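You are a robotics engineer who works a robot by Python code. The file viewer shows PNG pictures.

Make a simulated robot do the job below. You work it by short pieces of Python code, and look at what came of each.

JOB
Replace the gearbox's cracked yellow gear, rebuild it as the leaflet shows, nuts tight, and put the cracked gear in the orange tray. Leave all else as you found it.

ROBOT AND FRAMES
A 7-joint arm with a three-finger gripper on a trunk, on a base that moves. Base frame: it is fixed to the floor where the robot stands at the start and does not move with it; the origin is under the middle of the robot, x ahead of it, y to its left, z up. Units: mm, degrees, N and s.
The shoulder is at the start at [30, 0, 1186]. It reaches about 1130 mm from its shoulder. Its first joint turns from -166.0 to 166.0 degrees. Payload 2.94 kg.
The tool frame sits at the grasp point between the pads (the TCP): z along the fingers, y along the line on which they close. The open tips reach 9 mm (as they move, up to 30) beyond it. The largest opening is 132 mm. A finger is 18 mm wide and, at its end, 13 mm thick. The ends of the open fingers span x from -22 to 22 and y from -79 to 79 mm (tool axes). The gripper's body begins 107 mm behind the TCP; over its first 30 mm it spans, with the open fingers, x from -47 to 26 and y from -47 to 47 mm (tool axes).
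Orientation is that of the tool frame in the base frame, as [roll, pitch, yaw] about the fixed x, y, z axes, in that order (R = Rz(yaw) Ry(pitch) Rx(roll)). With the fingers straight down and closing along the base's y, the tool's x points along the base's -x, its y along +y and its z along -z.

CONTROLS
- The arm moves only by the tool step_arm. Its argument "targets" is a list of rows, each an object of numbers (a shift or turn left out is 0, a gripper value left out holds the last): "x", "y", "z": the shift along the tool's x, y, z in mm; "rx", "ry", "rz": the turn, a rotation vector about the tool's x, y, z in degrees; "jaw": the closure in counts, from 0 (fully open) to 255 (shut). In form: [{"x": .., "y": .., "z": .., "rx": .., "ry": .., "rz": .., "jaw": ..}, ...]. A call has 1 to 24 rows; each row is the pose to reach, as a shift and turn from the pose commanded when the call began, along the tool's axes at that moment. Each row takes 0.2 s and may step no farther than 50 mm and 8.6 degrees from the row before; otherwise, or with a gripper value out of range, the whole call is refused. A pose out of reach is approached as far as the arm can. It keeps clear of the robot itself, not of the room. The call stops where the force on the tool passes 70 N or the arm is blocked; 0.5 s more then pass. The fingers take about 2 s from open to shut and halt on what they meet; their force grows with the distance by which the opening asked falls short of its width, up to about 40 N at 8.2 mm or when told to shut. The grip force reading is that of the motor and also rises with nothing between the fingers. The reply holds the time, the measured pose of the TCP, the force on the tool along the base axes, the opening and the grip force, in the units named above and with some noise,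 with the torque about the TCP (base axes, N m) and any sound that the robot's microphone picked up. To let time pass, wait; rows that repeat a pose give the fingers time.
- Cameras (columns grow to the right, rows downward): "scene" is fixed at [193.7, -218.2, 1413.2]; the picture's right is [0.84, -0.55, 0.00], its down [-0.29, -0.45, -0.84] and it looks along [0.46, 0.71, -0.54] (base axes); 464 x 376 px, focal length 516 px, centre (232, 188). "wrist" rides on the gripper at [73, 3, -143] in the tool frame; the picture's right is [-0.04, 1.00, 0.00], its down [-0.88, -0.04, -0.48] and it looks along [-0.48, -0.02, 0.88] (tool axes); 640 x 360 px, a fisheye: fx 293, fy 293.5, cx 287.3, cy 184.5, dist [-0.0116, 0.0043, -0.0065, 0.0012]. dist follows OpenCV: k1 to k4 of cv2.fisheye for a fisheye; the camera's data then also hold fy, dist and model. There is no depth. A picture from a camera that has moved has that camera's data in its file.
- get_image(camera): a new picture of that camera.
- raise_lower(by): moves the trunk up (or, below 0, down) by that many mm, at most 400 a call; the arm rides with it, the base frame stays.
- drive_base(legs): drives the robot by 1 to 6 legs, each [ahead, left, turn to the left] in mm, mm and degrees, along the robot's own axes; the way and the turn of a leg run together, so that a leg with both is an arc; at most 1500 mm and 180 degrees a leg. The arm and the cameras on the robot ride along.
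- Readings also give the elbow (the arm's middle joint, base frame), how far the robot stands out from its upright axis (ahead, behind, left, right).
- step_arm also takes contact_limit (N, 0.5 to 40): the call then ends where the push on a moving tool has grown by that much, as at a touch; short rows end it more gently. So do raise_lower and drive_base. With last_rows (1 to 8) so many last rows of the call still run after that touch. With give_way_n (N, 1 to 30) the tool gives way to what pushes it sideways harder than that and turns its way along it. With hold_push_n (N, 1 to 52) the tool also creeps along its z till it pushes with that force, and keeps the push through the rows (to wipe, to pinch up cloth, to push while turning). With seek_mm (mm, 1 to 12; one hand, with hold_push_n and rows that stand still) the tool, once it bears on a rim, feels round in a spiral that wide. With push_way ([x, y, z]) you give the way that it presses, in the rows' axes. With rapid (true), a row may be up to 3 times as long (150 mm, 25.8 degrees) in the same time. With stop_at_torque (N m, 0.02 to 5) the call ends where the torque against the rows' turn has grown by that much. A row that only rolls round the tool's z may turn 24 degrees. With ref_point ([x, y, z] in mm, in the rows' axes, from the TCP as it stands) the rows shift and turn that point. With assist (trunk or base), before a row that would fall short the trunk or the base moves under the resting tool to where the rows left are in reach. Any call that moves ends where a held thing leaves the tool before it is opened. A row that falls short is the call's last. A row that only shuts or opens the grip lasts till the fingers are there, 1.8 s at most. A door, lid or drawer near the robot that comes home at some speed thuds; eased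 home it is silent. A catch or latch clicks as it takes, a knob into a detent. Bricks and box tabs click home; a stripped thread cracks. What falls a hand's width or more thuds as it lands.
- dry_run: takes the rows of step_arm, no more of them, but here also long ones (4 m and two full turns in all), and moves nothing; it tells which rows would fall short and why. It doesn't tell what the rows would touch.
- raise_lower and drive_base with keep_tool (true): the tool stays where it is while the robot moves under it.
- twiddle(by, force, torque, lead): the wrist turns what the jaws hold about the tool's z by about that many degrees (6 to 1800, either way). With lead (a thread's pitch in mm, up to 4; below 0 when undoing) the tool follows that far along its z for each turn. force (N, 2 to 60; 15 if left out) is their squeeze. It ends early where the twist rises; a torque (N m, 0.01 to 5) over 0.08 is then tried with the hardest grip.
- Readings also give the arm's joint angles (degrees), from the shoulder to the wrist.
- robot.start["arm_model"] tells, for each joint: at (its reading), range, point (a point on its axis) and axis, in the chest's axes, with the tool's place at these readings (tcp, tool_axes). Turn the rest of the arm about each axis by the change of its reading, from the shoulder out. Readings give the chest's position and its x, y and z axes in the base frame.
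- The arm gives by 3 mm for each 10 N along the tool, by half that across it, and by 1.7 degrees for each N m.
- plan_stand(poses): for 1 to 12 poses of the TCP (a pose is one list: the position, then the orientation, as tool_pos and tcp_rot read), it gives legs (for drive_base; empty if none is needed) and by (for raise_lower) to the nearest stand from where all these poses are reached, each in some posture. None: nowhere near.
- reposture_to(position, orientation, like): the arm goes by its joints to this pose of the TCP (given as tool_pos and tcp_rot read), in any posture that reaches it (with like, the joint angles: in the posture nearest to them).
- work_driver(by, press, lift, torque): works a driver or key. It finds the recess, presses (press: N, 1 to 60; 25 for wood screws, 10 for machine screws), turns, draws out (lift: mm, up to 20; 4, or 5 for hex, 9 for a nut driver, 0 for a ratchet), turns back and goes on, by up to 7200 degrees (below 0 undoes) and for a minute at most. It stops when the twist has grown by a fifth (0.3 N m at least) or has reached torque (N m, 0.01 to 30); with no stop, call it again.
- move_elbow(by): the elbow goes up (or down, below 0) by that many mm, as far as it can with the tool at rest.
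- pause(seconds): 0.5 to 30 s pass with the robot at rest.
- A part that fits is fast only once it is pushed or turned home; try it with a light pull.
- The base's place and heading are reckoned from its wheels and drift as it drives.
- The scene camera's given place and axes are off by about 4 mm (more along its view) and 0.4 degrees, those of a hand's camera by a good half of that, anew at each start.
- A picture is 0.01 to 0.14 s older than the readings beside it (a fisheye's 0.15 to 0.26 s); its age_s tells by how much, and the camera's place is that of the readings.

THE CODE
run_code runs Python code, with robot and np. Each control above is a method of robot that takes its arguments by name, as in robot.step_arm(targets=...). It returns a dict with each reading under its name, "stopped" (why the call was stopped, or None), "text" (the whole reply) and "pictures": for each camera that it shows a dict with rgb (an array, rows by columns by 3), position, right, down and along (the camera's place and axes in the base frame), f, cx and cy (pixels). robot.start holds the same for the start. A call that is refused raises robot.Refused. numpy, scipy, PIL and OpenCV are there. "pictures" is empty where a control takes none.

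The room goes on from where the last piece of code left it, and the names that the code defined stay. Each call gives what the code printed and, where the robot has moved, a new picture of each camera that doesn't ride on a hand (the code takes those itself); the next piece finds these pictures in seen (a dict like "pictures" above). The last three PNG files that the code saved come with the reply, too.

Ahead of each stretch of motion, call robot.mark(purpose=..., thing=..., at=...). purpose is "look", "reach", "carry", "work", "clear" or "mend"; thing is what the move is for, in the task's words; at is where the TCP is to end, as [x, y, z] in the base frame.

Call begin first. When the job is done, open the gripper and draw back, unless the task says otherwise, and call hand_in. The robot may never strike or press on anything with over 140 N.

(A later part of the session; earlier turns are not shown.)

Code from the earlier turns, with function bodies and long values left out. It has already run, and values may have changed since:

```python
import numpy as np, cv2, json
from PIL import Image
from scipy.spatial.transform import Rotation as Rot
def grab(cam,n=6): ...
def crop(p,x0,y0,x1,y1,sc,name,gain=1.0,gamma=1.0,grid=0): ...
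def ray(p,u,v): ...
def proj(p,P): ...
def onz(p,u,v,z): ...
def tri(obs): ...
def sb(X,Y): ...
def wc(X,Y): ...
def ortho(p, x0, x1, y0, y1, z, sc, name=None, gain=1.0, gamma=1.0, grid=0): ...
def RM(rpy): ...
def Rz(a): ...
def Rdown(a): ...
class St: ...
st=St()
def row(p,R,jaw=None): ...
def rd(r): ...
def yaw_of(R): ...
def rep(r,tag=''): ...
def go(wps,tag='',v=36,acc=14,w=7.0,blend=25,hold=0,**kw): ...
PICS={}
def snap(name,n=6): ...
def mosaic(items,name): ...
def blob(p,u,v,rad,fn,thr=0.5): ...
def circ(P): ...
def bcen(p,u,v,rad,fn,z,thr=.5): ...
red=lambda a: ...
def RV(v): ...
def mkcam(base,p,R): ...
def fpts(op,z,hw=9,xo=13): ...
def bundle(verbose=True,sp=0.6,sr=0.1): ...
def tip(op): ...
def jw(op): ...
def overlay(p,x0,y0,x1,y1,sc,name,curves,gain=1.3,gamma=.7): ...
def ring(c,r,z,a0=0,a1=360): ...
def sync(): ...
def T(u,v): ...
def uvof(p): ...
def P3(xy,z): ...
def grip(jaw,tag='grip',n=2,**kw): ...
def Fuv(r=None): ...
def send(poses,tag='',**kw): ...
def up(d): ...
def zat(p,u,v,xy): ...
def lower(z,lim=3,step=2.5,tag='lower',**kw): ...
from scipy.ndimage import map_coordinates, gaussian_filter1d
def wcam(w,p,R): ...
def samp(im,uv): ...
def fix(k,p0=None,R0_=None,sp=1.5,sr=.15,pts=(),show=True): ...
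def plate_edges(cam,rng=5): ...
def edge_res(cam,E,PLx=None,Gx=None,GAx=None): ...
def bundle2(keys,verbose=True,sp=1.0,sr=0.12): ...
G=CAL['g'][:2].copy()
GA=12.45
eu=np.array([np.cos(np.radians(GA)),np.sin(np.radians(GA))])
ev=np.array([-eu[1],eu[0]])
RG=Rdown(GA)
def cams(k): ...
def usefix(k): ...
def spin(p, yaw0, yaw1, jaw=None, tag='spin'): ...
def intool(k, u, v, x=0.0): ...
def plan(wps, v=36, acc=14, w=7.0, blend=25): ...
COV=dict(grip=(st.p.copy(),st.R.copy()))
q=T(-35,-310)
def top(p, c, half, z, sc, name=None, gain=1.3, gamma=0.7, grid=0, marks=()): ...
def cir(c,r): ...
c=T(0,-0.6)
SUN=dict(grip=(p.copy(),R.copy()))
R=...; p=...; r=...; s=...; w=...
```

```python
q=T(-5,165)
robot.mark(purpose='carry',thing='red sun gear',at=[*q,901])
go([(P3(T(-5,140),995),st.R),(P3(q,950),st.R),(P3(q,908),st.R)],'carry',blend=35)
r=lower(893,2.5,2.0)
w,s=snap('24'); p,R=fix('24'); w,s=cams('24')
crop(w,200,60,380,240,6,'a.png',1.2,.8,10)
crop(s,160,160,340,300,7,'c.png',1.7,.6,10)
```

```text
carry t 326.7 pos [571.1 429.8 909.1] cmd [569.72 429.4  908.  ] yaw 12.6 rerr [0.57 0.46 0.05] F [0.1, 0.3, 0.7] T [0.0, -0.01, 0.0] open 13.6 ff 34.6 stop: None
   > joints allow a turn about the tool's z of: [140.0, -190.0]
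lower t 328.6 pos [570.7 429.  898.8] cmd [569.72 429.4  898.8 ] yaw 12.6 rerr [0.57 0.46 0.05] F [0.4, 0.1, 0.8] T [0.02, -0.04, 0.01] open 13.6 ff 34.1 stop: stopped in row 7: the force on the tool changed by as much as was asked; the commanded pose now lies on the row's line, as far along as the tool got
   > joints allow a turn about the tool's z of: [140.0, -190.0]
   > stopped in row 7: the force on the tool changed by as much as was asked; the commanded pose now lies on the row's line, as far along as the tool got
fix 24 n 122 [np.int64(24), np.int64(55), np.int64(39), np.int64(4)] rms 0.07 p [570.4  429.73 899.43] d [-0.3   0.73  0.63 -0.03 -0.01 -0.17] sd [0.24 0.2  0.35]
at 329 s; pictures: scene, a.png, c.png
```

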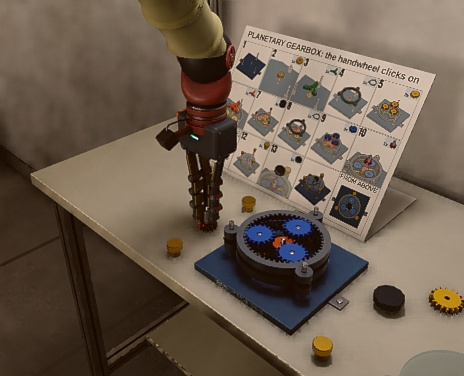

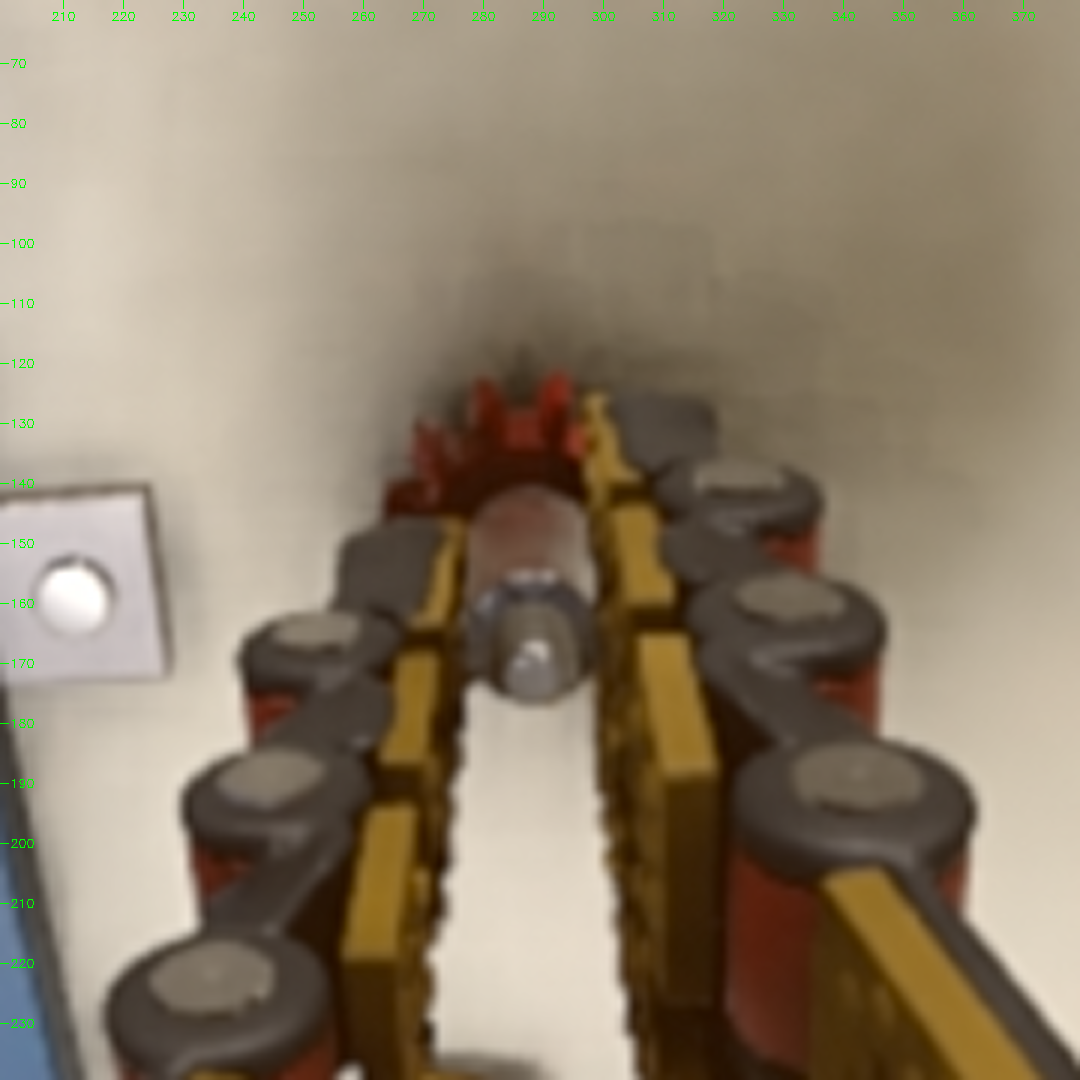

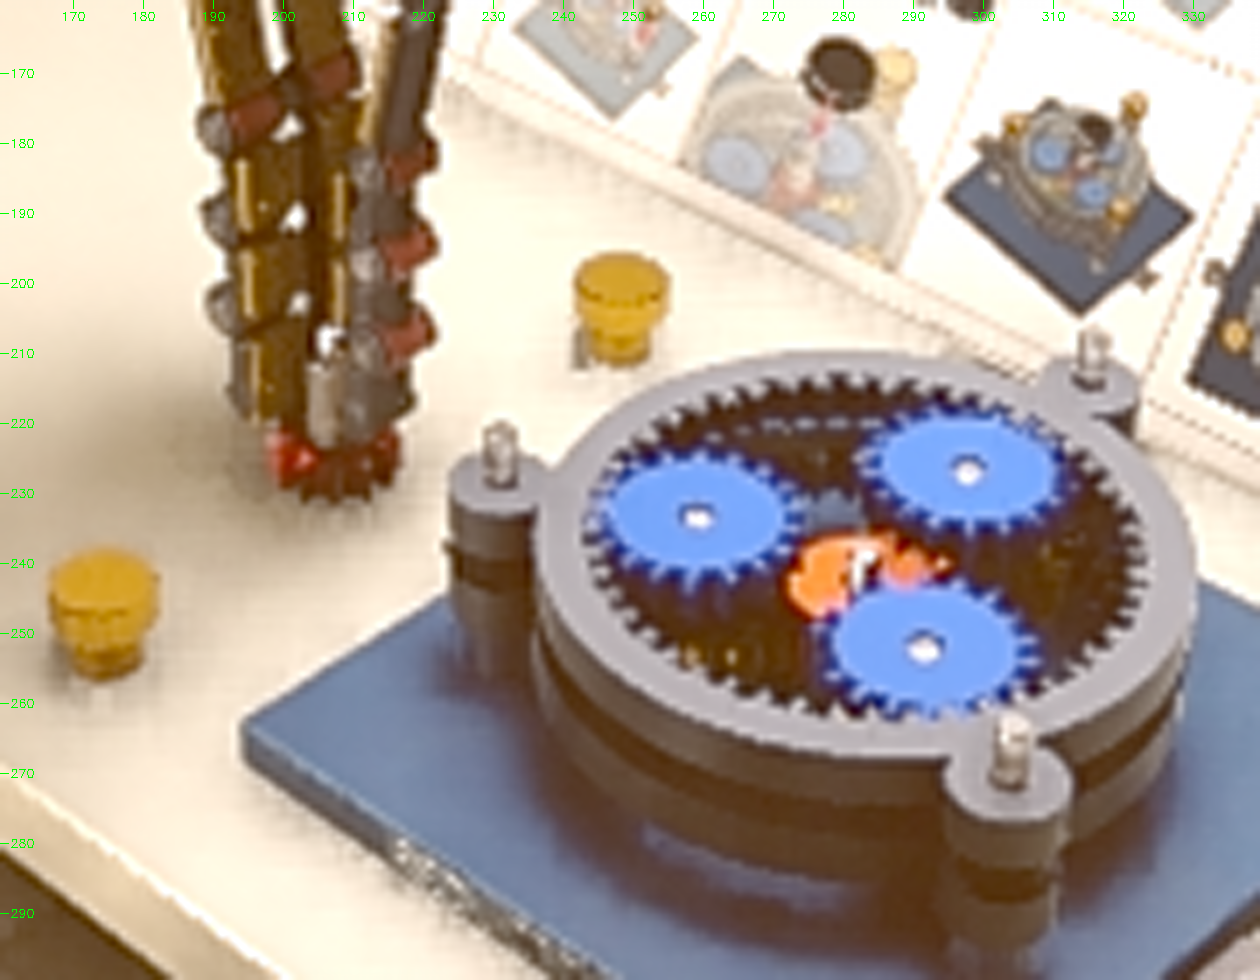

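```python
usefix('24'); SUN['put']=(st.p.copy(),st.R.copy())
robot.mark(purpose='clear',thing='red sun gear',at=list(up(35)))
grip(jw(26),'open',n=1)
c=T(-65.1,0); RR=Rdown(GA+90)
robot.mark(purpose='reach',thing='upper ring gear',at=[*c,933])
go([(up(35),st.R,None),(P3(T(-15,140),975),Rdown(GA+20),None),(P3(T(-60,25),975),Rdown(GA+82),None),(P3(c,960),RR,None)],'to ring',blend=30,w=8,hold=1)
w,s=snap('25'); p,R=fix('25'); w,s=cams('25')
crop(w,0,0,640,360,2,'a.png',1.2,.8)
top(w,(0,0),100,913.5,6,'b.png',1.5,.6,10,[cir((0,0),73),cir((0,0),57.5)])
```

```text
open t 329.6 pos [570.6 429.  898.7] cmd [570.4  429.73 899.43] yaw 12.5 rerr [0.03 0.01 0.07] F [-0.3, 0.5, -0.4] T [-0.03, -0.01, -0.01] open 26.1 ff 0.0 stop: None
   > mean force: [-0.11, 0.1, 0.2]
   > joints allow a turn about the tool's z of: [140.0, -190.0]
to ring t 333.0 pos [546.2 254.5 959.9] cmd [546.6  255.32 960.  ] yaw 102.6 rerr [-0.1  -0.02  0.15] F [-0.6, 0.6, -0.3] T [-0.01, -0.02, 0.01] open 26.1 ff 0.0 stop: None
   > joints allow a turn about the tool's z of: [240.0, -90.0]
fix 25 n 114 [np.int64(30), np.int64(17), np.int64(20), np.int64(47)] rms 0.10 p [546.32 256.54 961.42] d [ 0.12  2.04  1.52 -0.01 -0.19 -0.31] sd [0.36 0.26 0.29]
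at 333 s; pictures: scene, a.png, b.png
```

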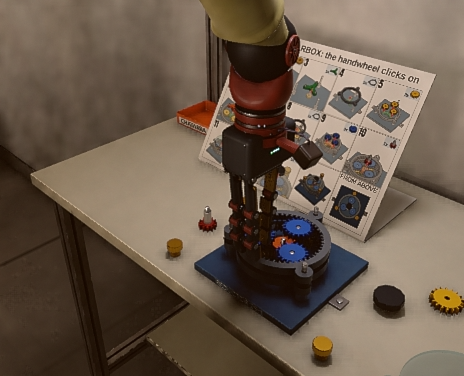

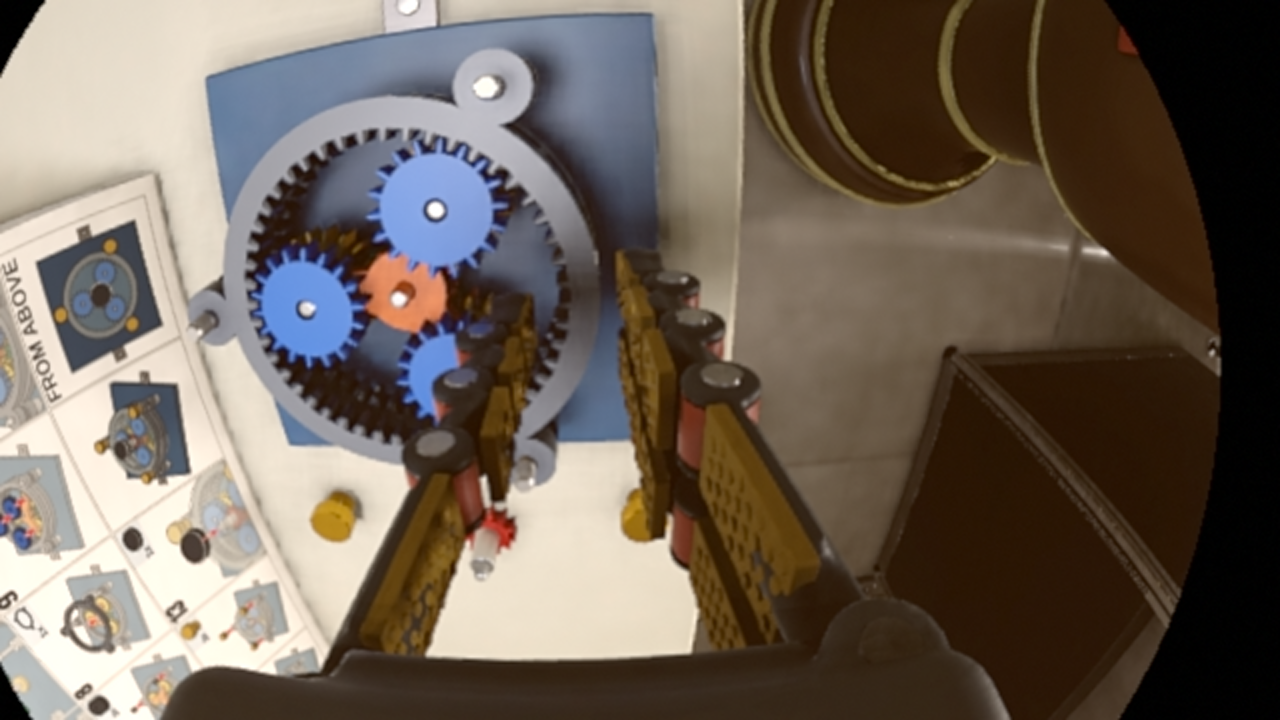

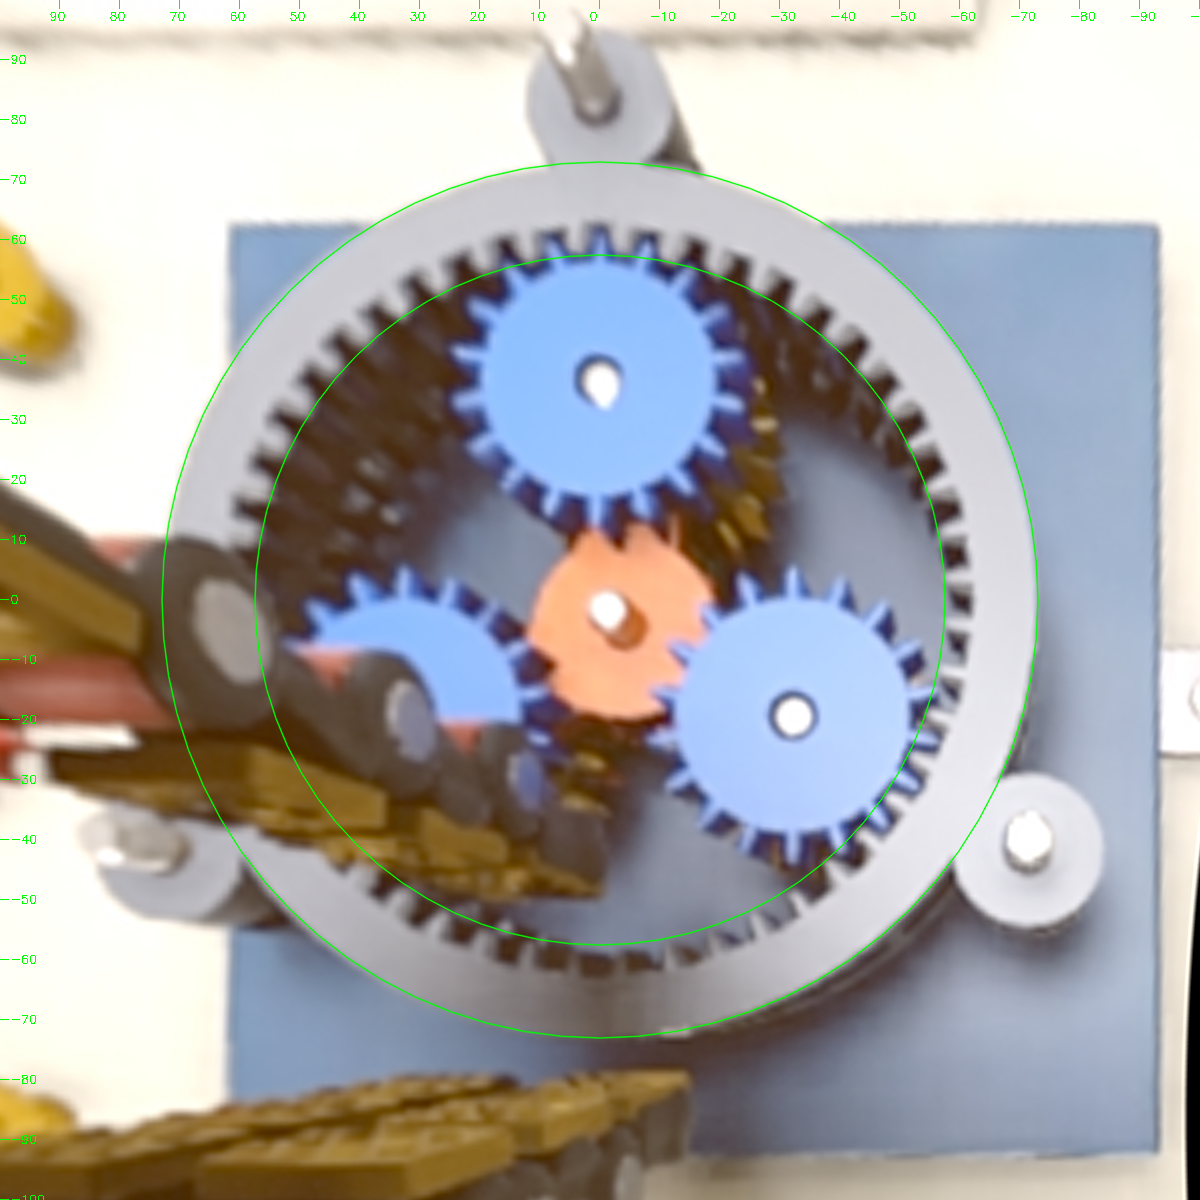

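```python
def halffix(k,a=.5):
    w=PICS[k][0]; st.p=st.p+a*(w['fp']-st.p); st.R=RV(a*Rot.from_matrix(w['fR']@st.R.T).as_rotvec(degrees=True))@st.R
halffix('25',.6)
go([(P3(c,932.5),RR)],'down',v=14,acc=8)
r=grip(jw(4),n=3); print(Fuv())
w,s=snap('26'); p,R=fix('26'); w,s=cams('26'); print(uvof(p),yaw_of(R)-GA,R[:,2])
crop(w,40,0,400,300,4,'a.png',1.2,.8,10)
crop(s,200,170,340,310,8,'c.png',1.7,.6,10)
```

```text
down t 334.2 pos [547.6 253.6 931.1] cmd [546.6  255.32 932.5 ] yaw 102.5 rerr [-0.2  -0.04  0.05] F [-0.3, -1.0, -0.6] T [0.01, -0.02, 0.01] open 26.1 ff 0.0 stop: None
   > joints allow a turn about the tool's z of: [240.0, -90.0]
grip t 335.7 pos [547.7 253.6 931.3] cmd [546.6  255.32 932.5 ] yaw 102.6 rerr [-0.22  0.05  0.15] F [-1.5, 0.5, -0.3] T [0.0, -0.01, 0.01] open 14.5 ff 38.1 stop: None
   > mean force: [-0.74, -0.34, 0.02]
   > joints allow a turn about the tool's z of: [240.0, -90.0]
[-0.8  -0.17  0.02]
fix 26 n 88 [np.int64(21), np.int64(17), np.int64(12), np.int64(38)] rms 0.10 p [546.88 254.3  931.85] d [-0.82  0.7   0.55 -0.03 -0.11 -0.13] sd [0.29 0.24 0.27]
[-65.05  -1.06] 90.02164260792108 [ 0. -0. -1.]
at 336 s; pictures: scene, a.png, c.png
```

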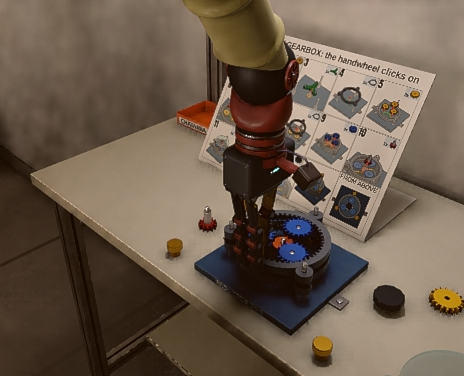

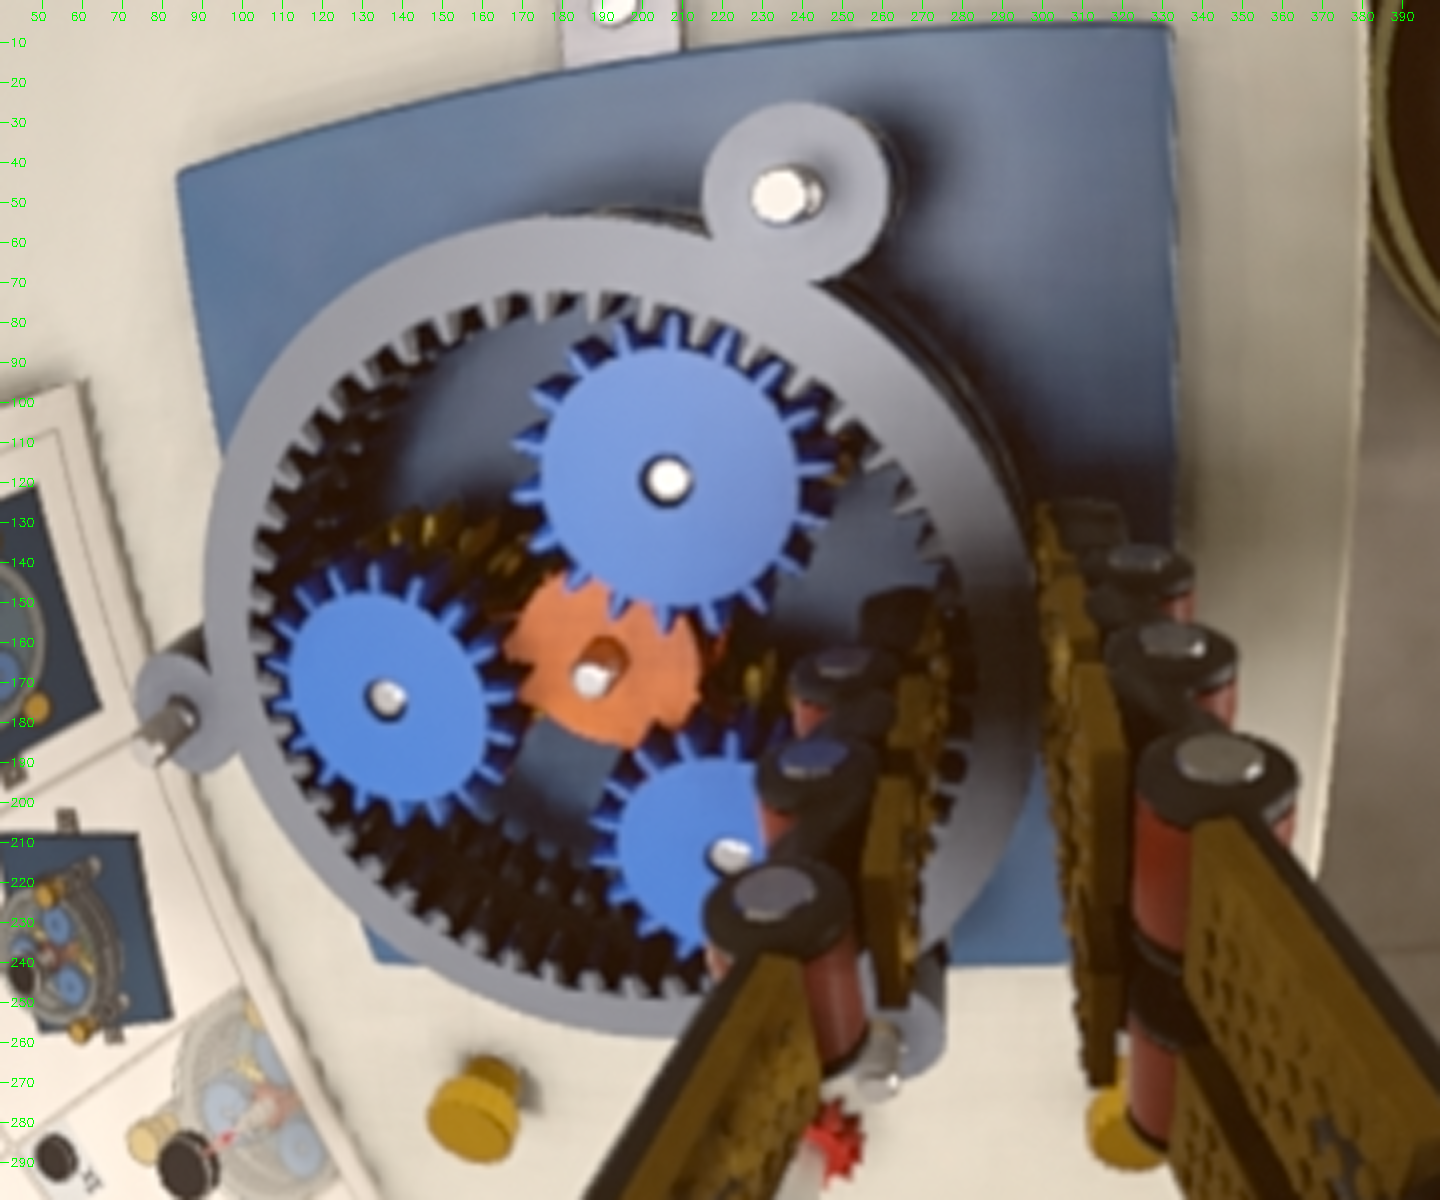

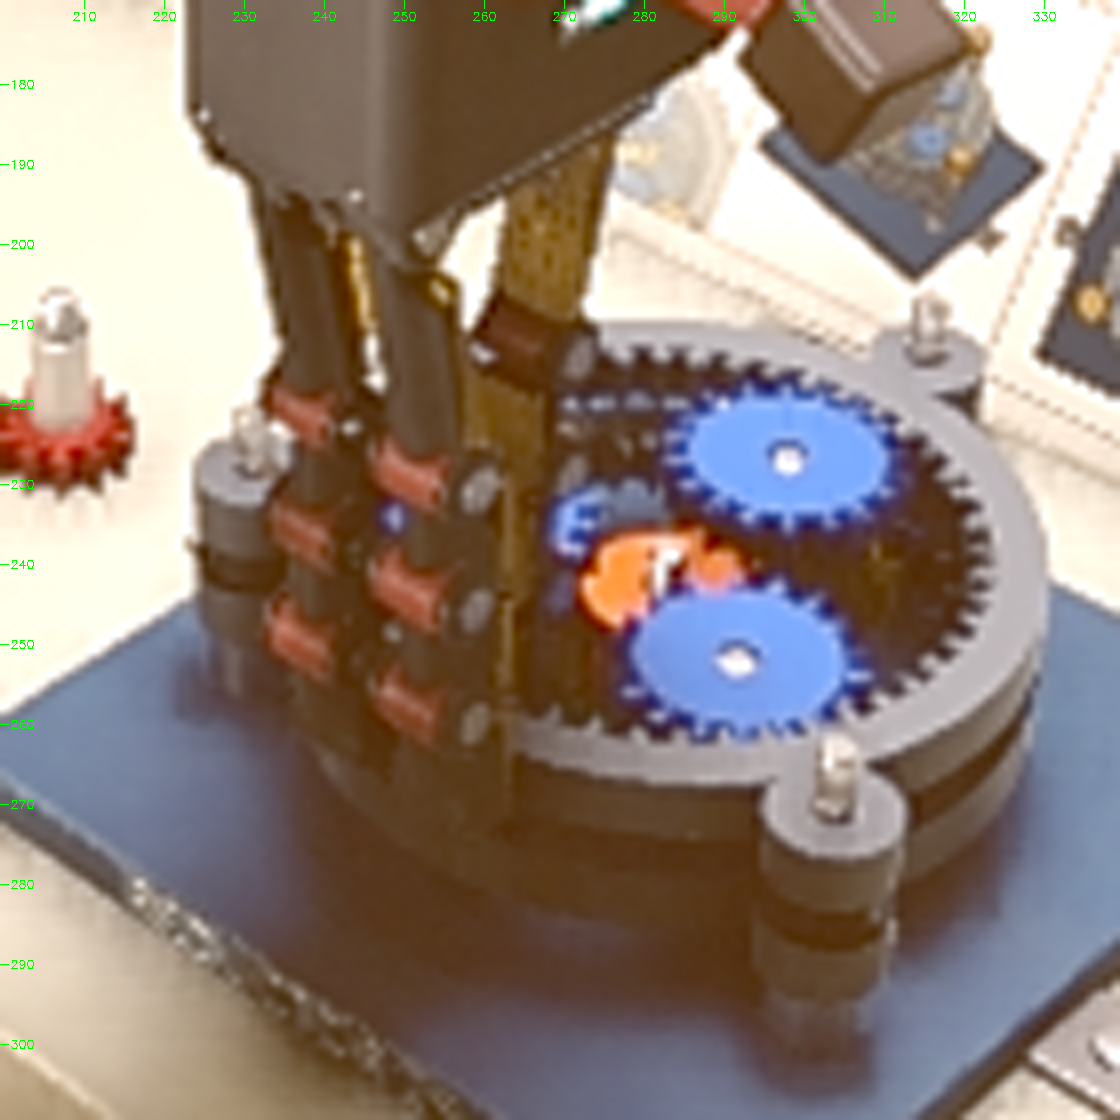

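```python
usefix('26'); RING=dict(grip=(st.p.copy(),st.R.copy()))
robot.mark(purpose='carry',thing='upper ring gear',at=[*T(-65,375),881])
p0=st.p.copy()
r=send([(p0+[0,0,d],st.R,None) for d in (1.5,4,7,11,15,20,25,30,35,40,44,46,46.5)],'lift',contact_limit=8)
w,s=snap('27'); p,R=fix('27'); w,s=cams('27'); print(uvof(p),yaw_of(R)-GA,R[:,2])
crop(w,40,0,400,300,4,'a.png',1.2,.8,10)
crop(s,200,150,345,310,8,'c.png',1.7,.6,10)
```

```text
lift t 339.0 pos [546.6 254.6 977.4] cmd [546.88 254.3  978.35] yaw 102.5 rerr [-0.06  0.09  0.03] F [0.3, 0.2, -2.2] T [-0.04, 0.18, 0.02] open 14.5 ff 37.8 stop: None
   > joints allow a turn about the tool's z of: [240.0, -90.0]
fix 27 n 134 [np.int64(40), np.int64(14), np.int64(30), np.int64(50)] rms 0.10 p [546.42 254.99 978.77] d [-0.18  0.39  1.37  0.02 -0.14 -0.17] sd [0.42 0.29 0.36]
[-65.35  -0.29] 89.87916141954993 [ 0.   -0.01 -1.  ]
at 339 s; pictures: scene, a.png, c.png
```

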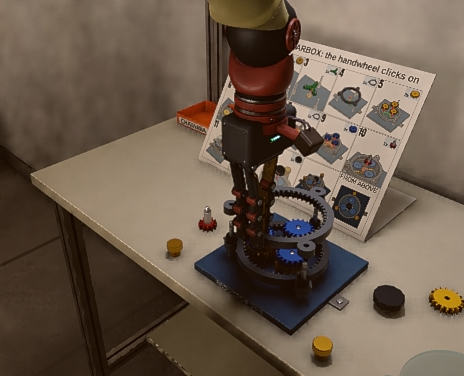

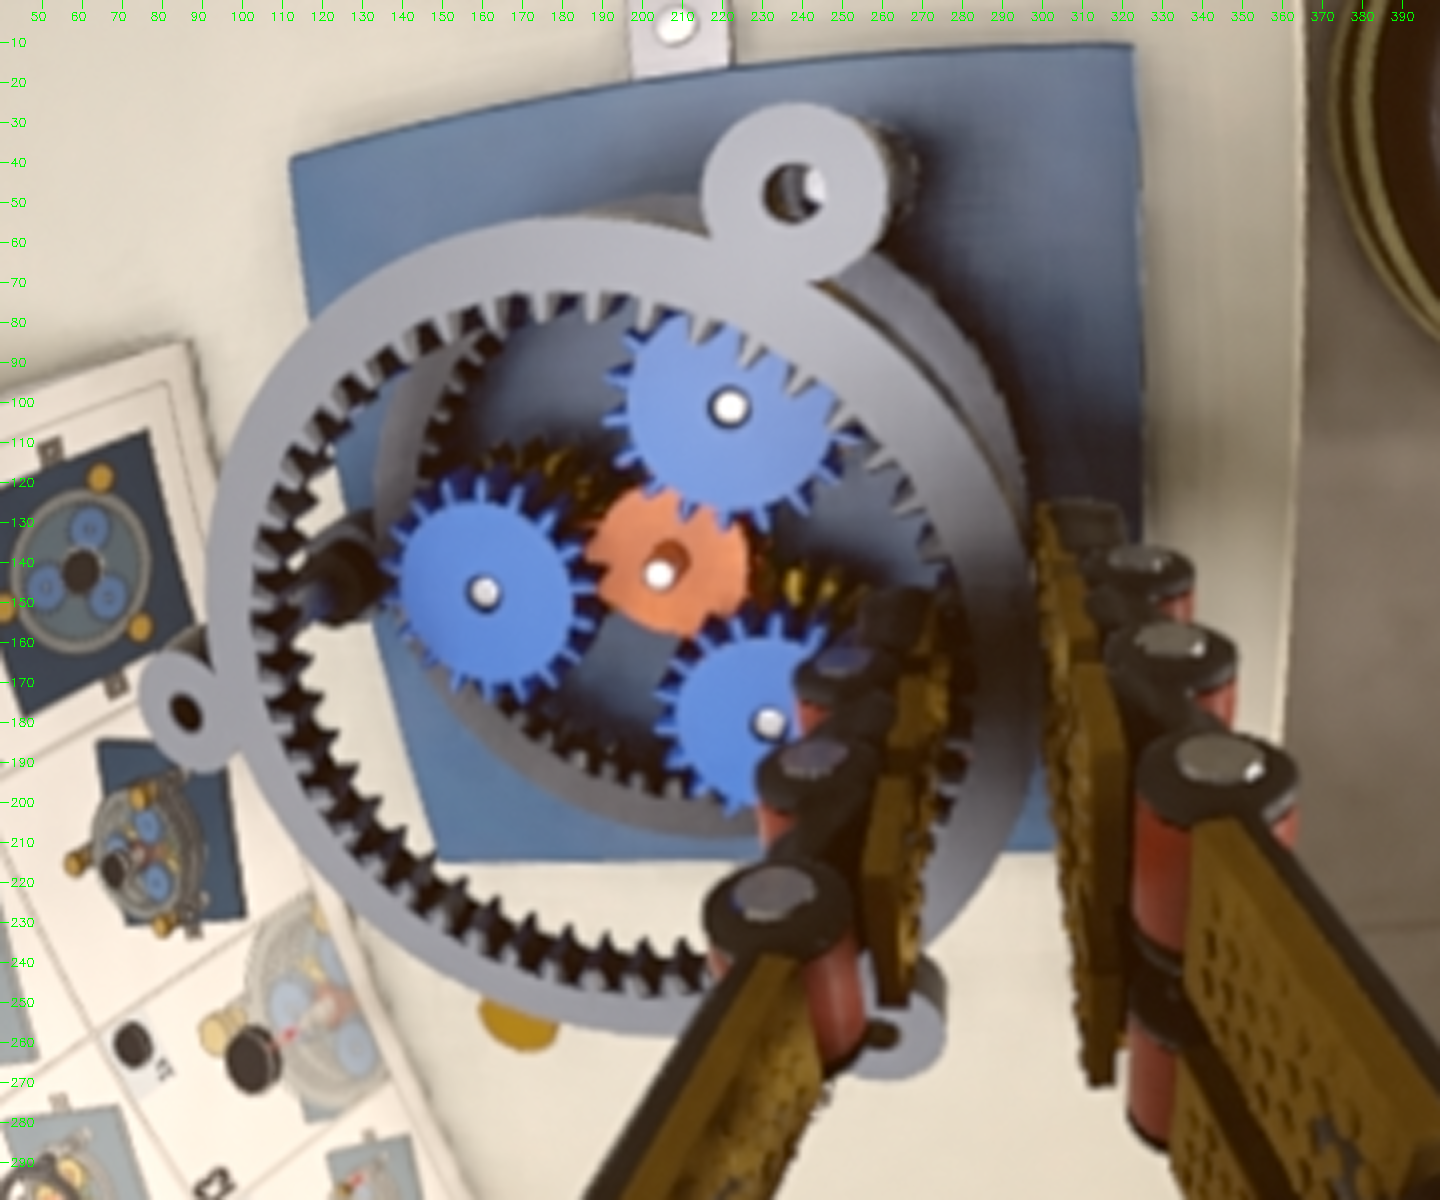

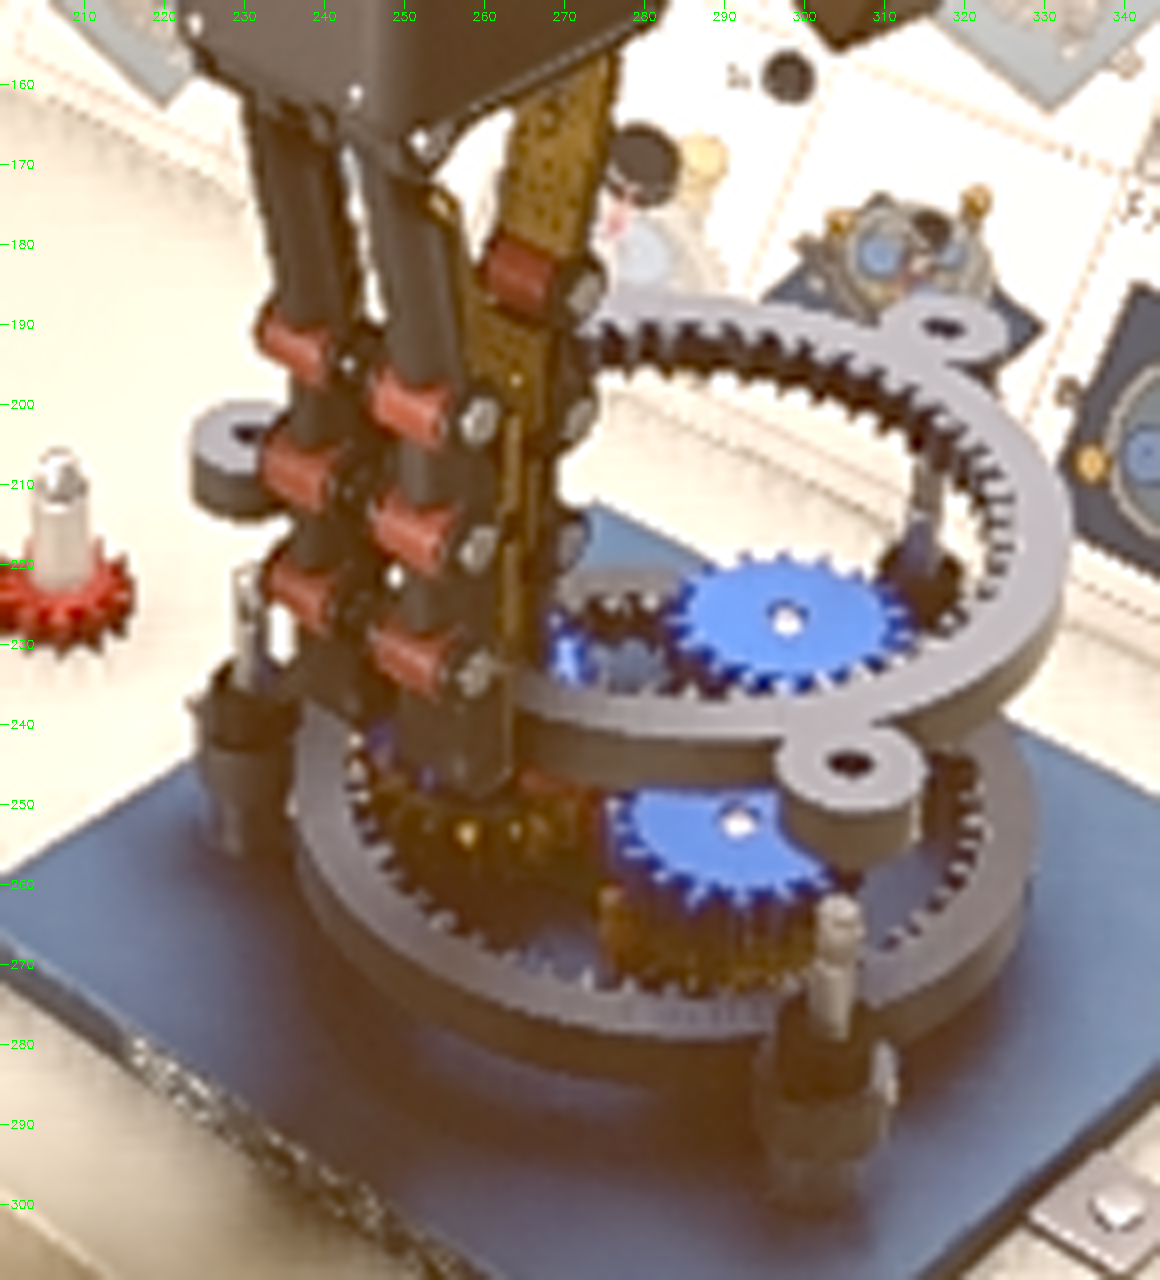

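```python
q=T(-65,370)
print(robot.dry_run(targets=[row(P3(q,878),st.R)])['text'])
go([(P3(T(-65,330),975),st.R),(P3(q,930),st.R),(P3(q,888),st.R)],'carry',blend=35,v=32,acc=10)
r=lower(875,3.0,2.0)
w,s=snap('28'); w,s=cams('28')
crop(w,0,0,640,360,2,'a.png',1.1,.85)
crop(s,215,195,340,310,10,'c.png',2,.6,10)
```

```text
every row is in reach
carry t 342.7 pos [464.6 616.8 887.3] cmd [466.93 616.64 888.  ] yaw 102.5 rerr [-0.06  0.09  0.03] F [-0.3, 0.0, -2.5] T [-0.04, 0.14, 0.02] open 14.5 ff 37.8 stop: None
   > joints allow a turn about the tool's z of: [220.0, -120.0]
lower t 344.7 pos [464.1 617.3 879. ] cmd [466.93 616.64 879.  ] yaw 102.6 rerr [ 0.1  -0.18  0.13] F [0.7, 1.1, -1.5] T [0.02, 0.04, 0.03] open 14.5 ff 38.0 stop: stopped in row 7: the force on the tool changed by as much as was asked; the commanded pose now lies on the row's line, as far along as the tool got
   > joints allow a turn about the tool's z of: [220.0, -120.0]
   > stopped in row 7: the force on the tool changed by as much as was asked; the commanded pose now lies on the row's line, as far along as the tool got
at 345 s; pictures: scene, a.png, c.png
```

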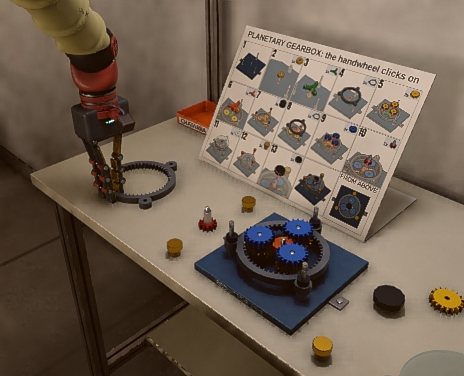

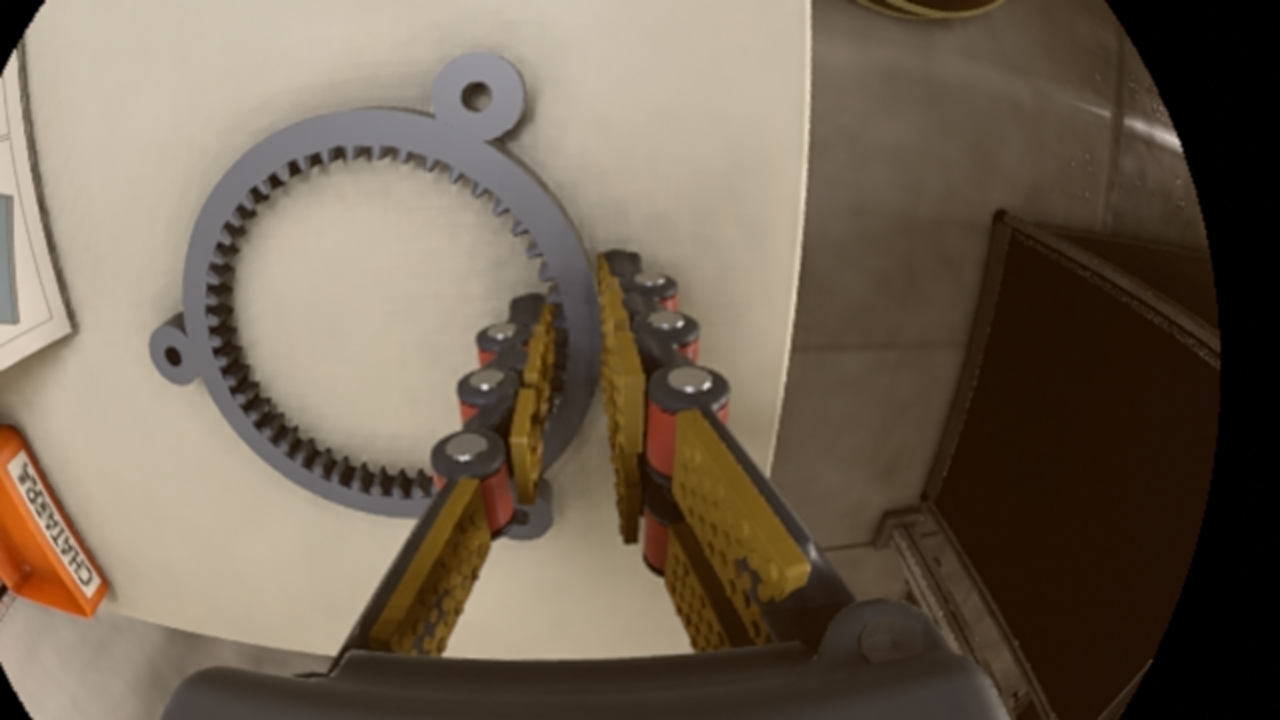

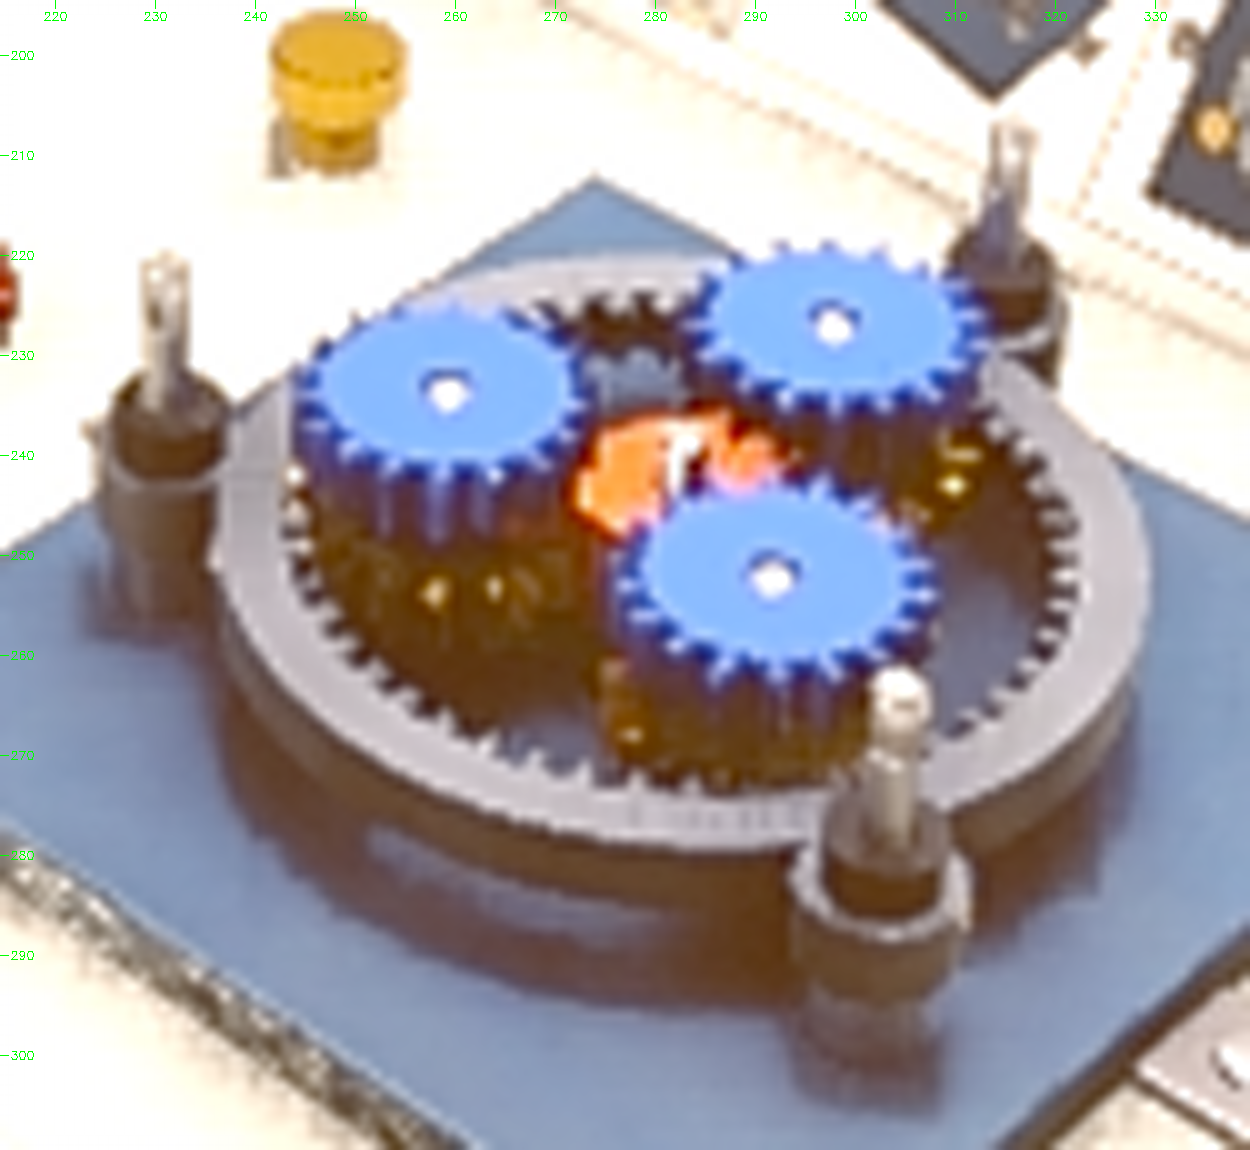

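```python
RING['put']=(st.p.copy(),st.R.copy(),st.mp.copy())
robot.mark(purpose='clear',thing='upper ring gear',at=list(up(35)))
grip(jw(26),'open',n=1)
def pol(r,a): return np.array([r*np.cos(np.radians(a)),r*np.sin(np.radians(a))])
PA={'B':0,'L':120,'R':240}
def ydir(yr): return pol(1,yr+90)
c=T(*(pol(37.5,120)-.75*ydir(110))); RL=Rdown(GA+110)
robot.mark(purpose='reach',thing='left blue gear',at=[*c,934])
go([(up(25),st.R,None),(P3(T(-55,310),975),Rdown(GA+95),jw(60)),(P3(T(-20,60),978),RL,None),(P3(c,962),RL,None)],'to planet',blend=30,w=8,hold=1)
w,s=snap('29'); p,R=fix('29'); w,s=cams('29')
def teeth(p,c,z,n=18,r0=20.5,r1=23.5,fn=lambda a:a[...,2],mask=None):
    # phase of a tooth (table angle) from the picture
    an=np.arange(0,360,1.); rs=np.linspace(r0,r1,5); Q=np.array([[c+pol(r,a) for r in rs] for a in an]).reshape(-1,2)
    XY=G+Q[:,:1]*eu+Q[:,1:]*ev; v=fn(samp(np.asarray(p['rgb'],float),proj(p,np.c_[XY,np.full(len(XY),z)]))).reshape(360,5).mean(1)
    v=v-gaussian_filter1d(v,360/n*.6,mode='wrap'); m=np.ones(360) if mask is None else mask(an)
    zc=(v*m*np.exp(1j*n*np.radians(an))).sum()/m.sum(); return np.degrees(np.angle(zc))/n,abs(zc)
for k,a in PA.items(): print(k,teeth(w,pol(37.5,a),912))
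crop(w,0,0,640,360,2,'a.png',1.2,.8)
top(w,(0,0),90,912,6.5,'b.png',1.7,.6,10,[cir(pol(37.5,a),25) for a in PA.values()])
```

```text
open t 345.7 pos [464.6 617.  879.9] cmd [466.93 616.64 879.  ] yaw 102.6 rerr [ 0.08 -0.09  0.13] F [-0.9, 0.2, 2.1] T [0.05, 0.02, -0.04] open 25.6 ff 0.1 stop: None
   > mean force: [0.13, 0.02, 0.25]
   > joints allow a turn about the tool's z of: [220.0, -120.0]
to planet t 349.0 pos [584.1 297.8 961.3] cmd [585.49 297.43 962.  ] yaw 122.8 rerr [0.22 0.02 0.35] F [0.1, -0.3, -0.6] T [-0.02, -0.02, 0.0] open 59.8 ff 0.0 stop: None
   > joints allow a turn about the tool's z of: [260.0, -70.0]
fix 29 n 112 [np.int64(36), np.int64(37), np.int64(33), np.int64(6)] rms 0.11 p [584.27 297.84 962.34] d [ 0.17  0.04  1.04 -0.03 -0.09 -0.19] sd [0.32 0.37 0.18]
B (np.float64(-1.0500657499278163), np.float64(20.19656479907323))
L (np.float64(-0.17458303974702985), np.float64(10.034339360697404))
R (np.float64(0.4423298949870823), np.float64(15.817237437416754))
at 349 s; pictures: scene, a.png, b.png
```

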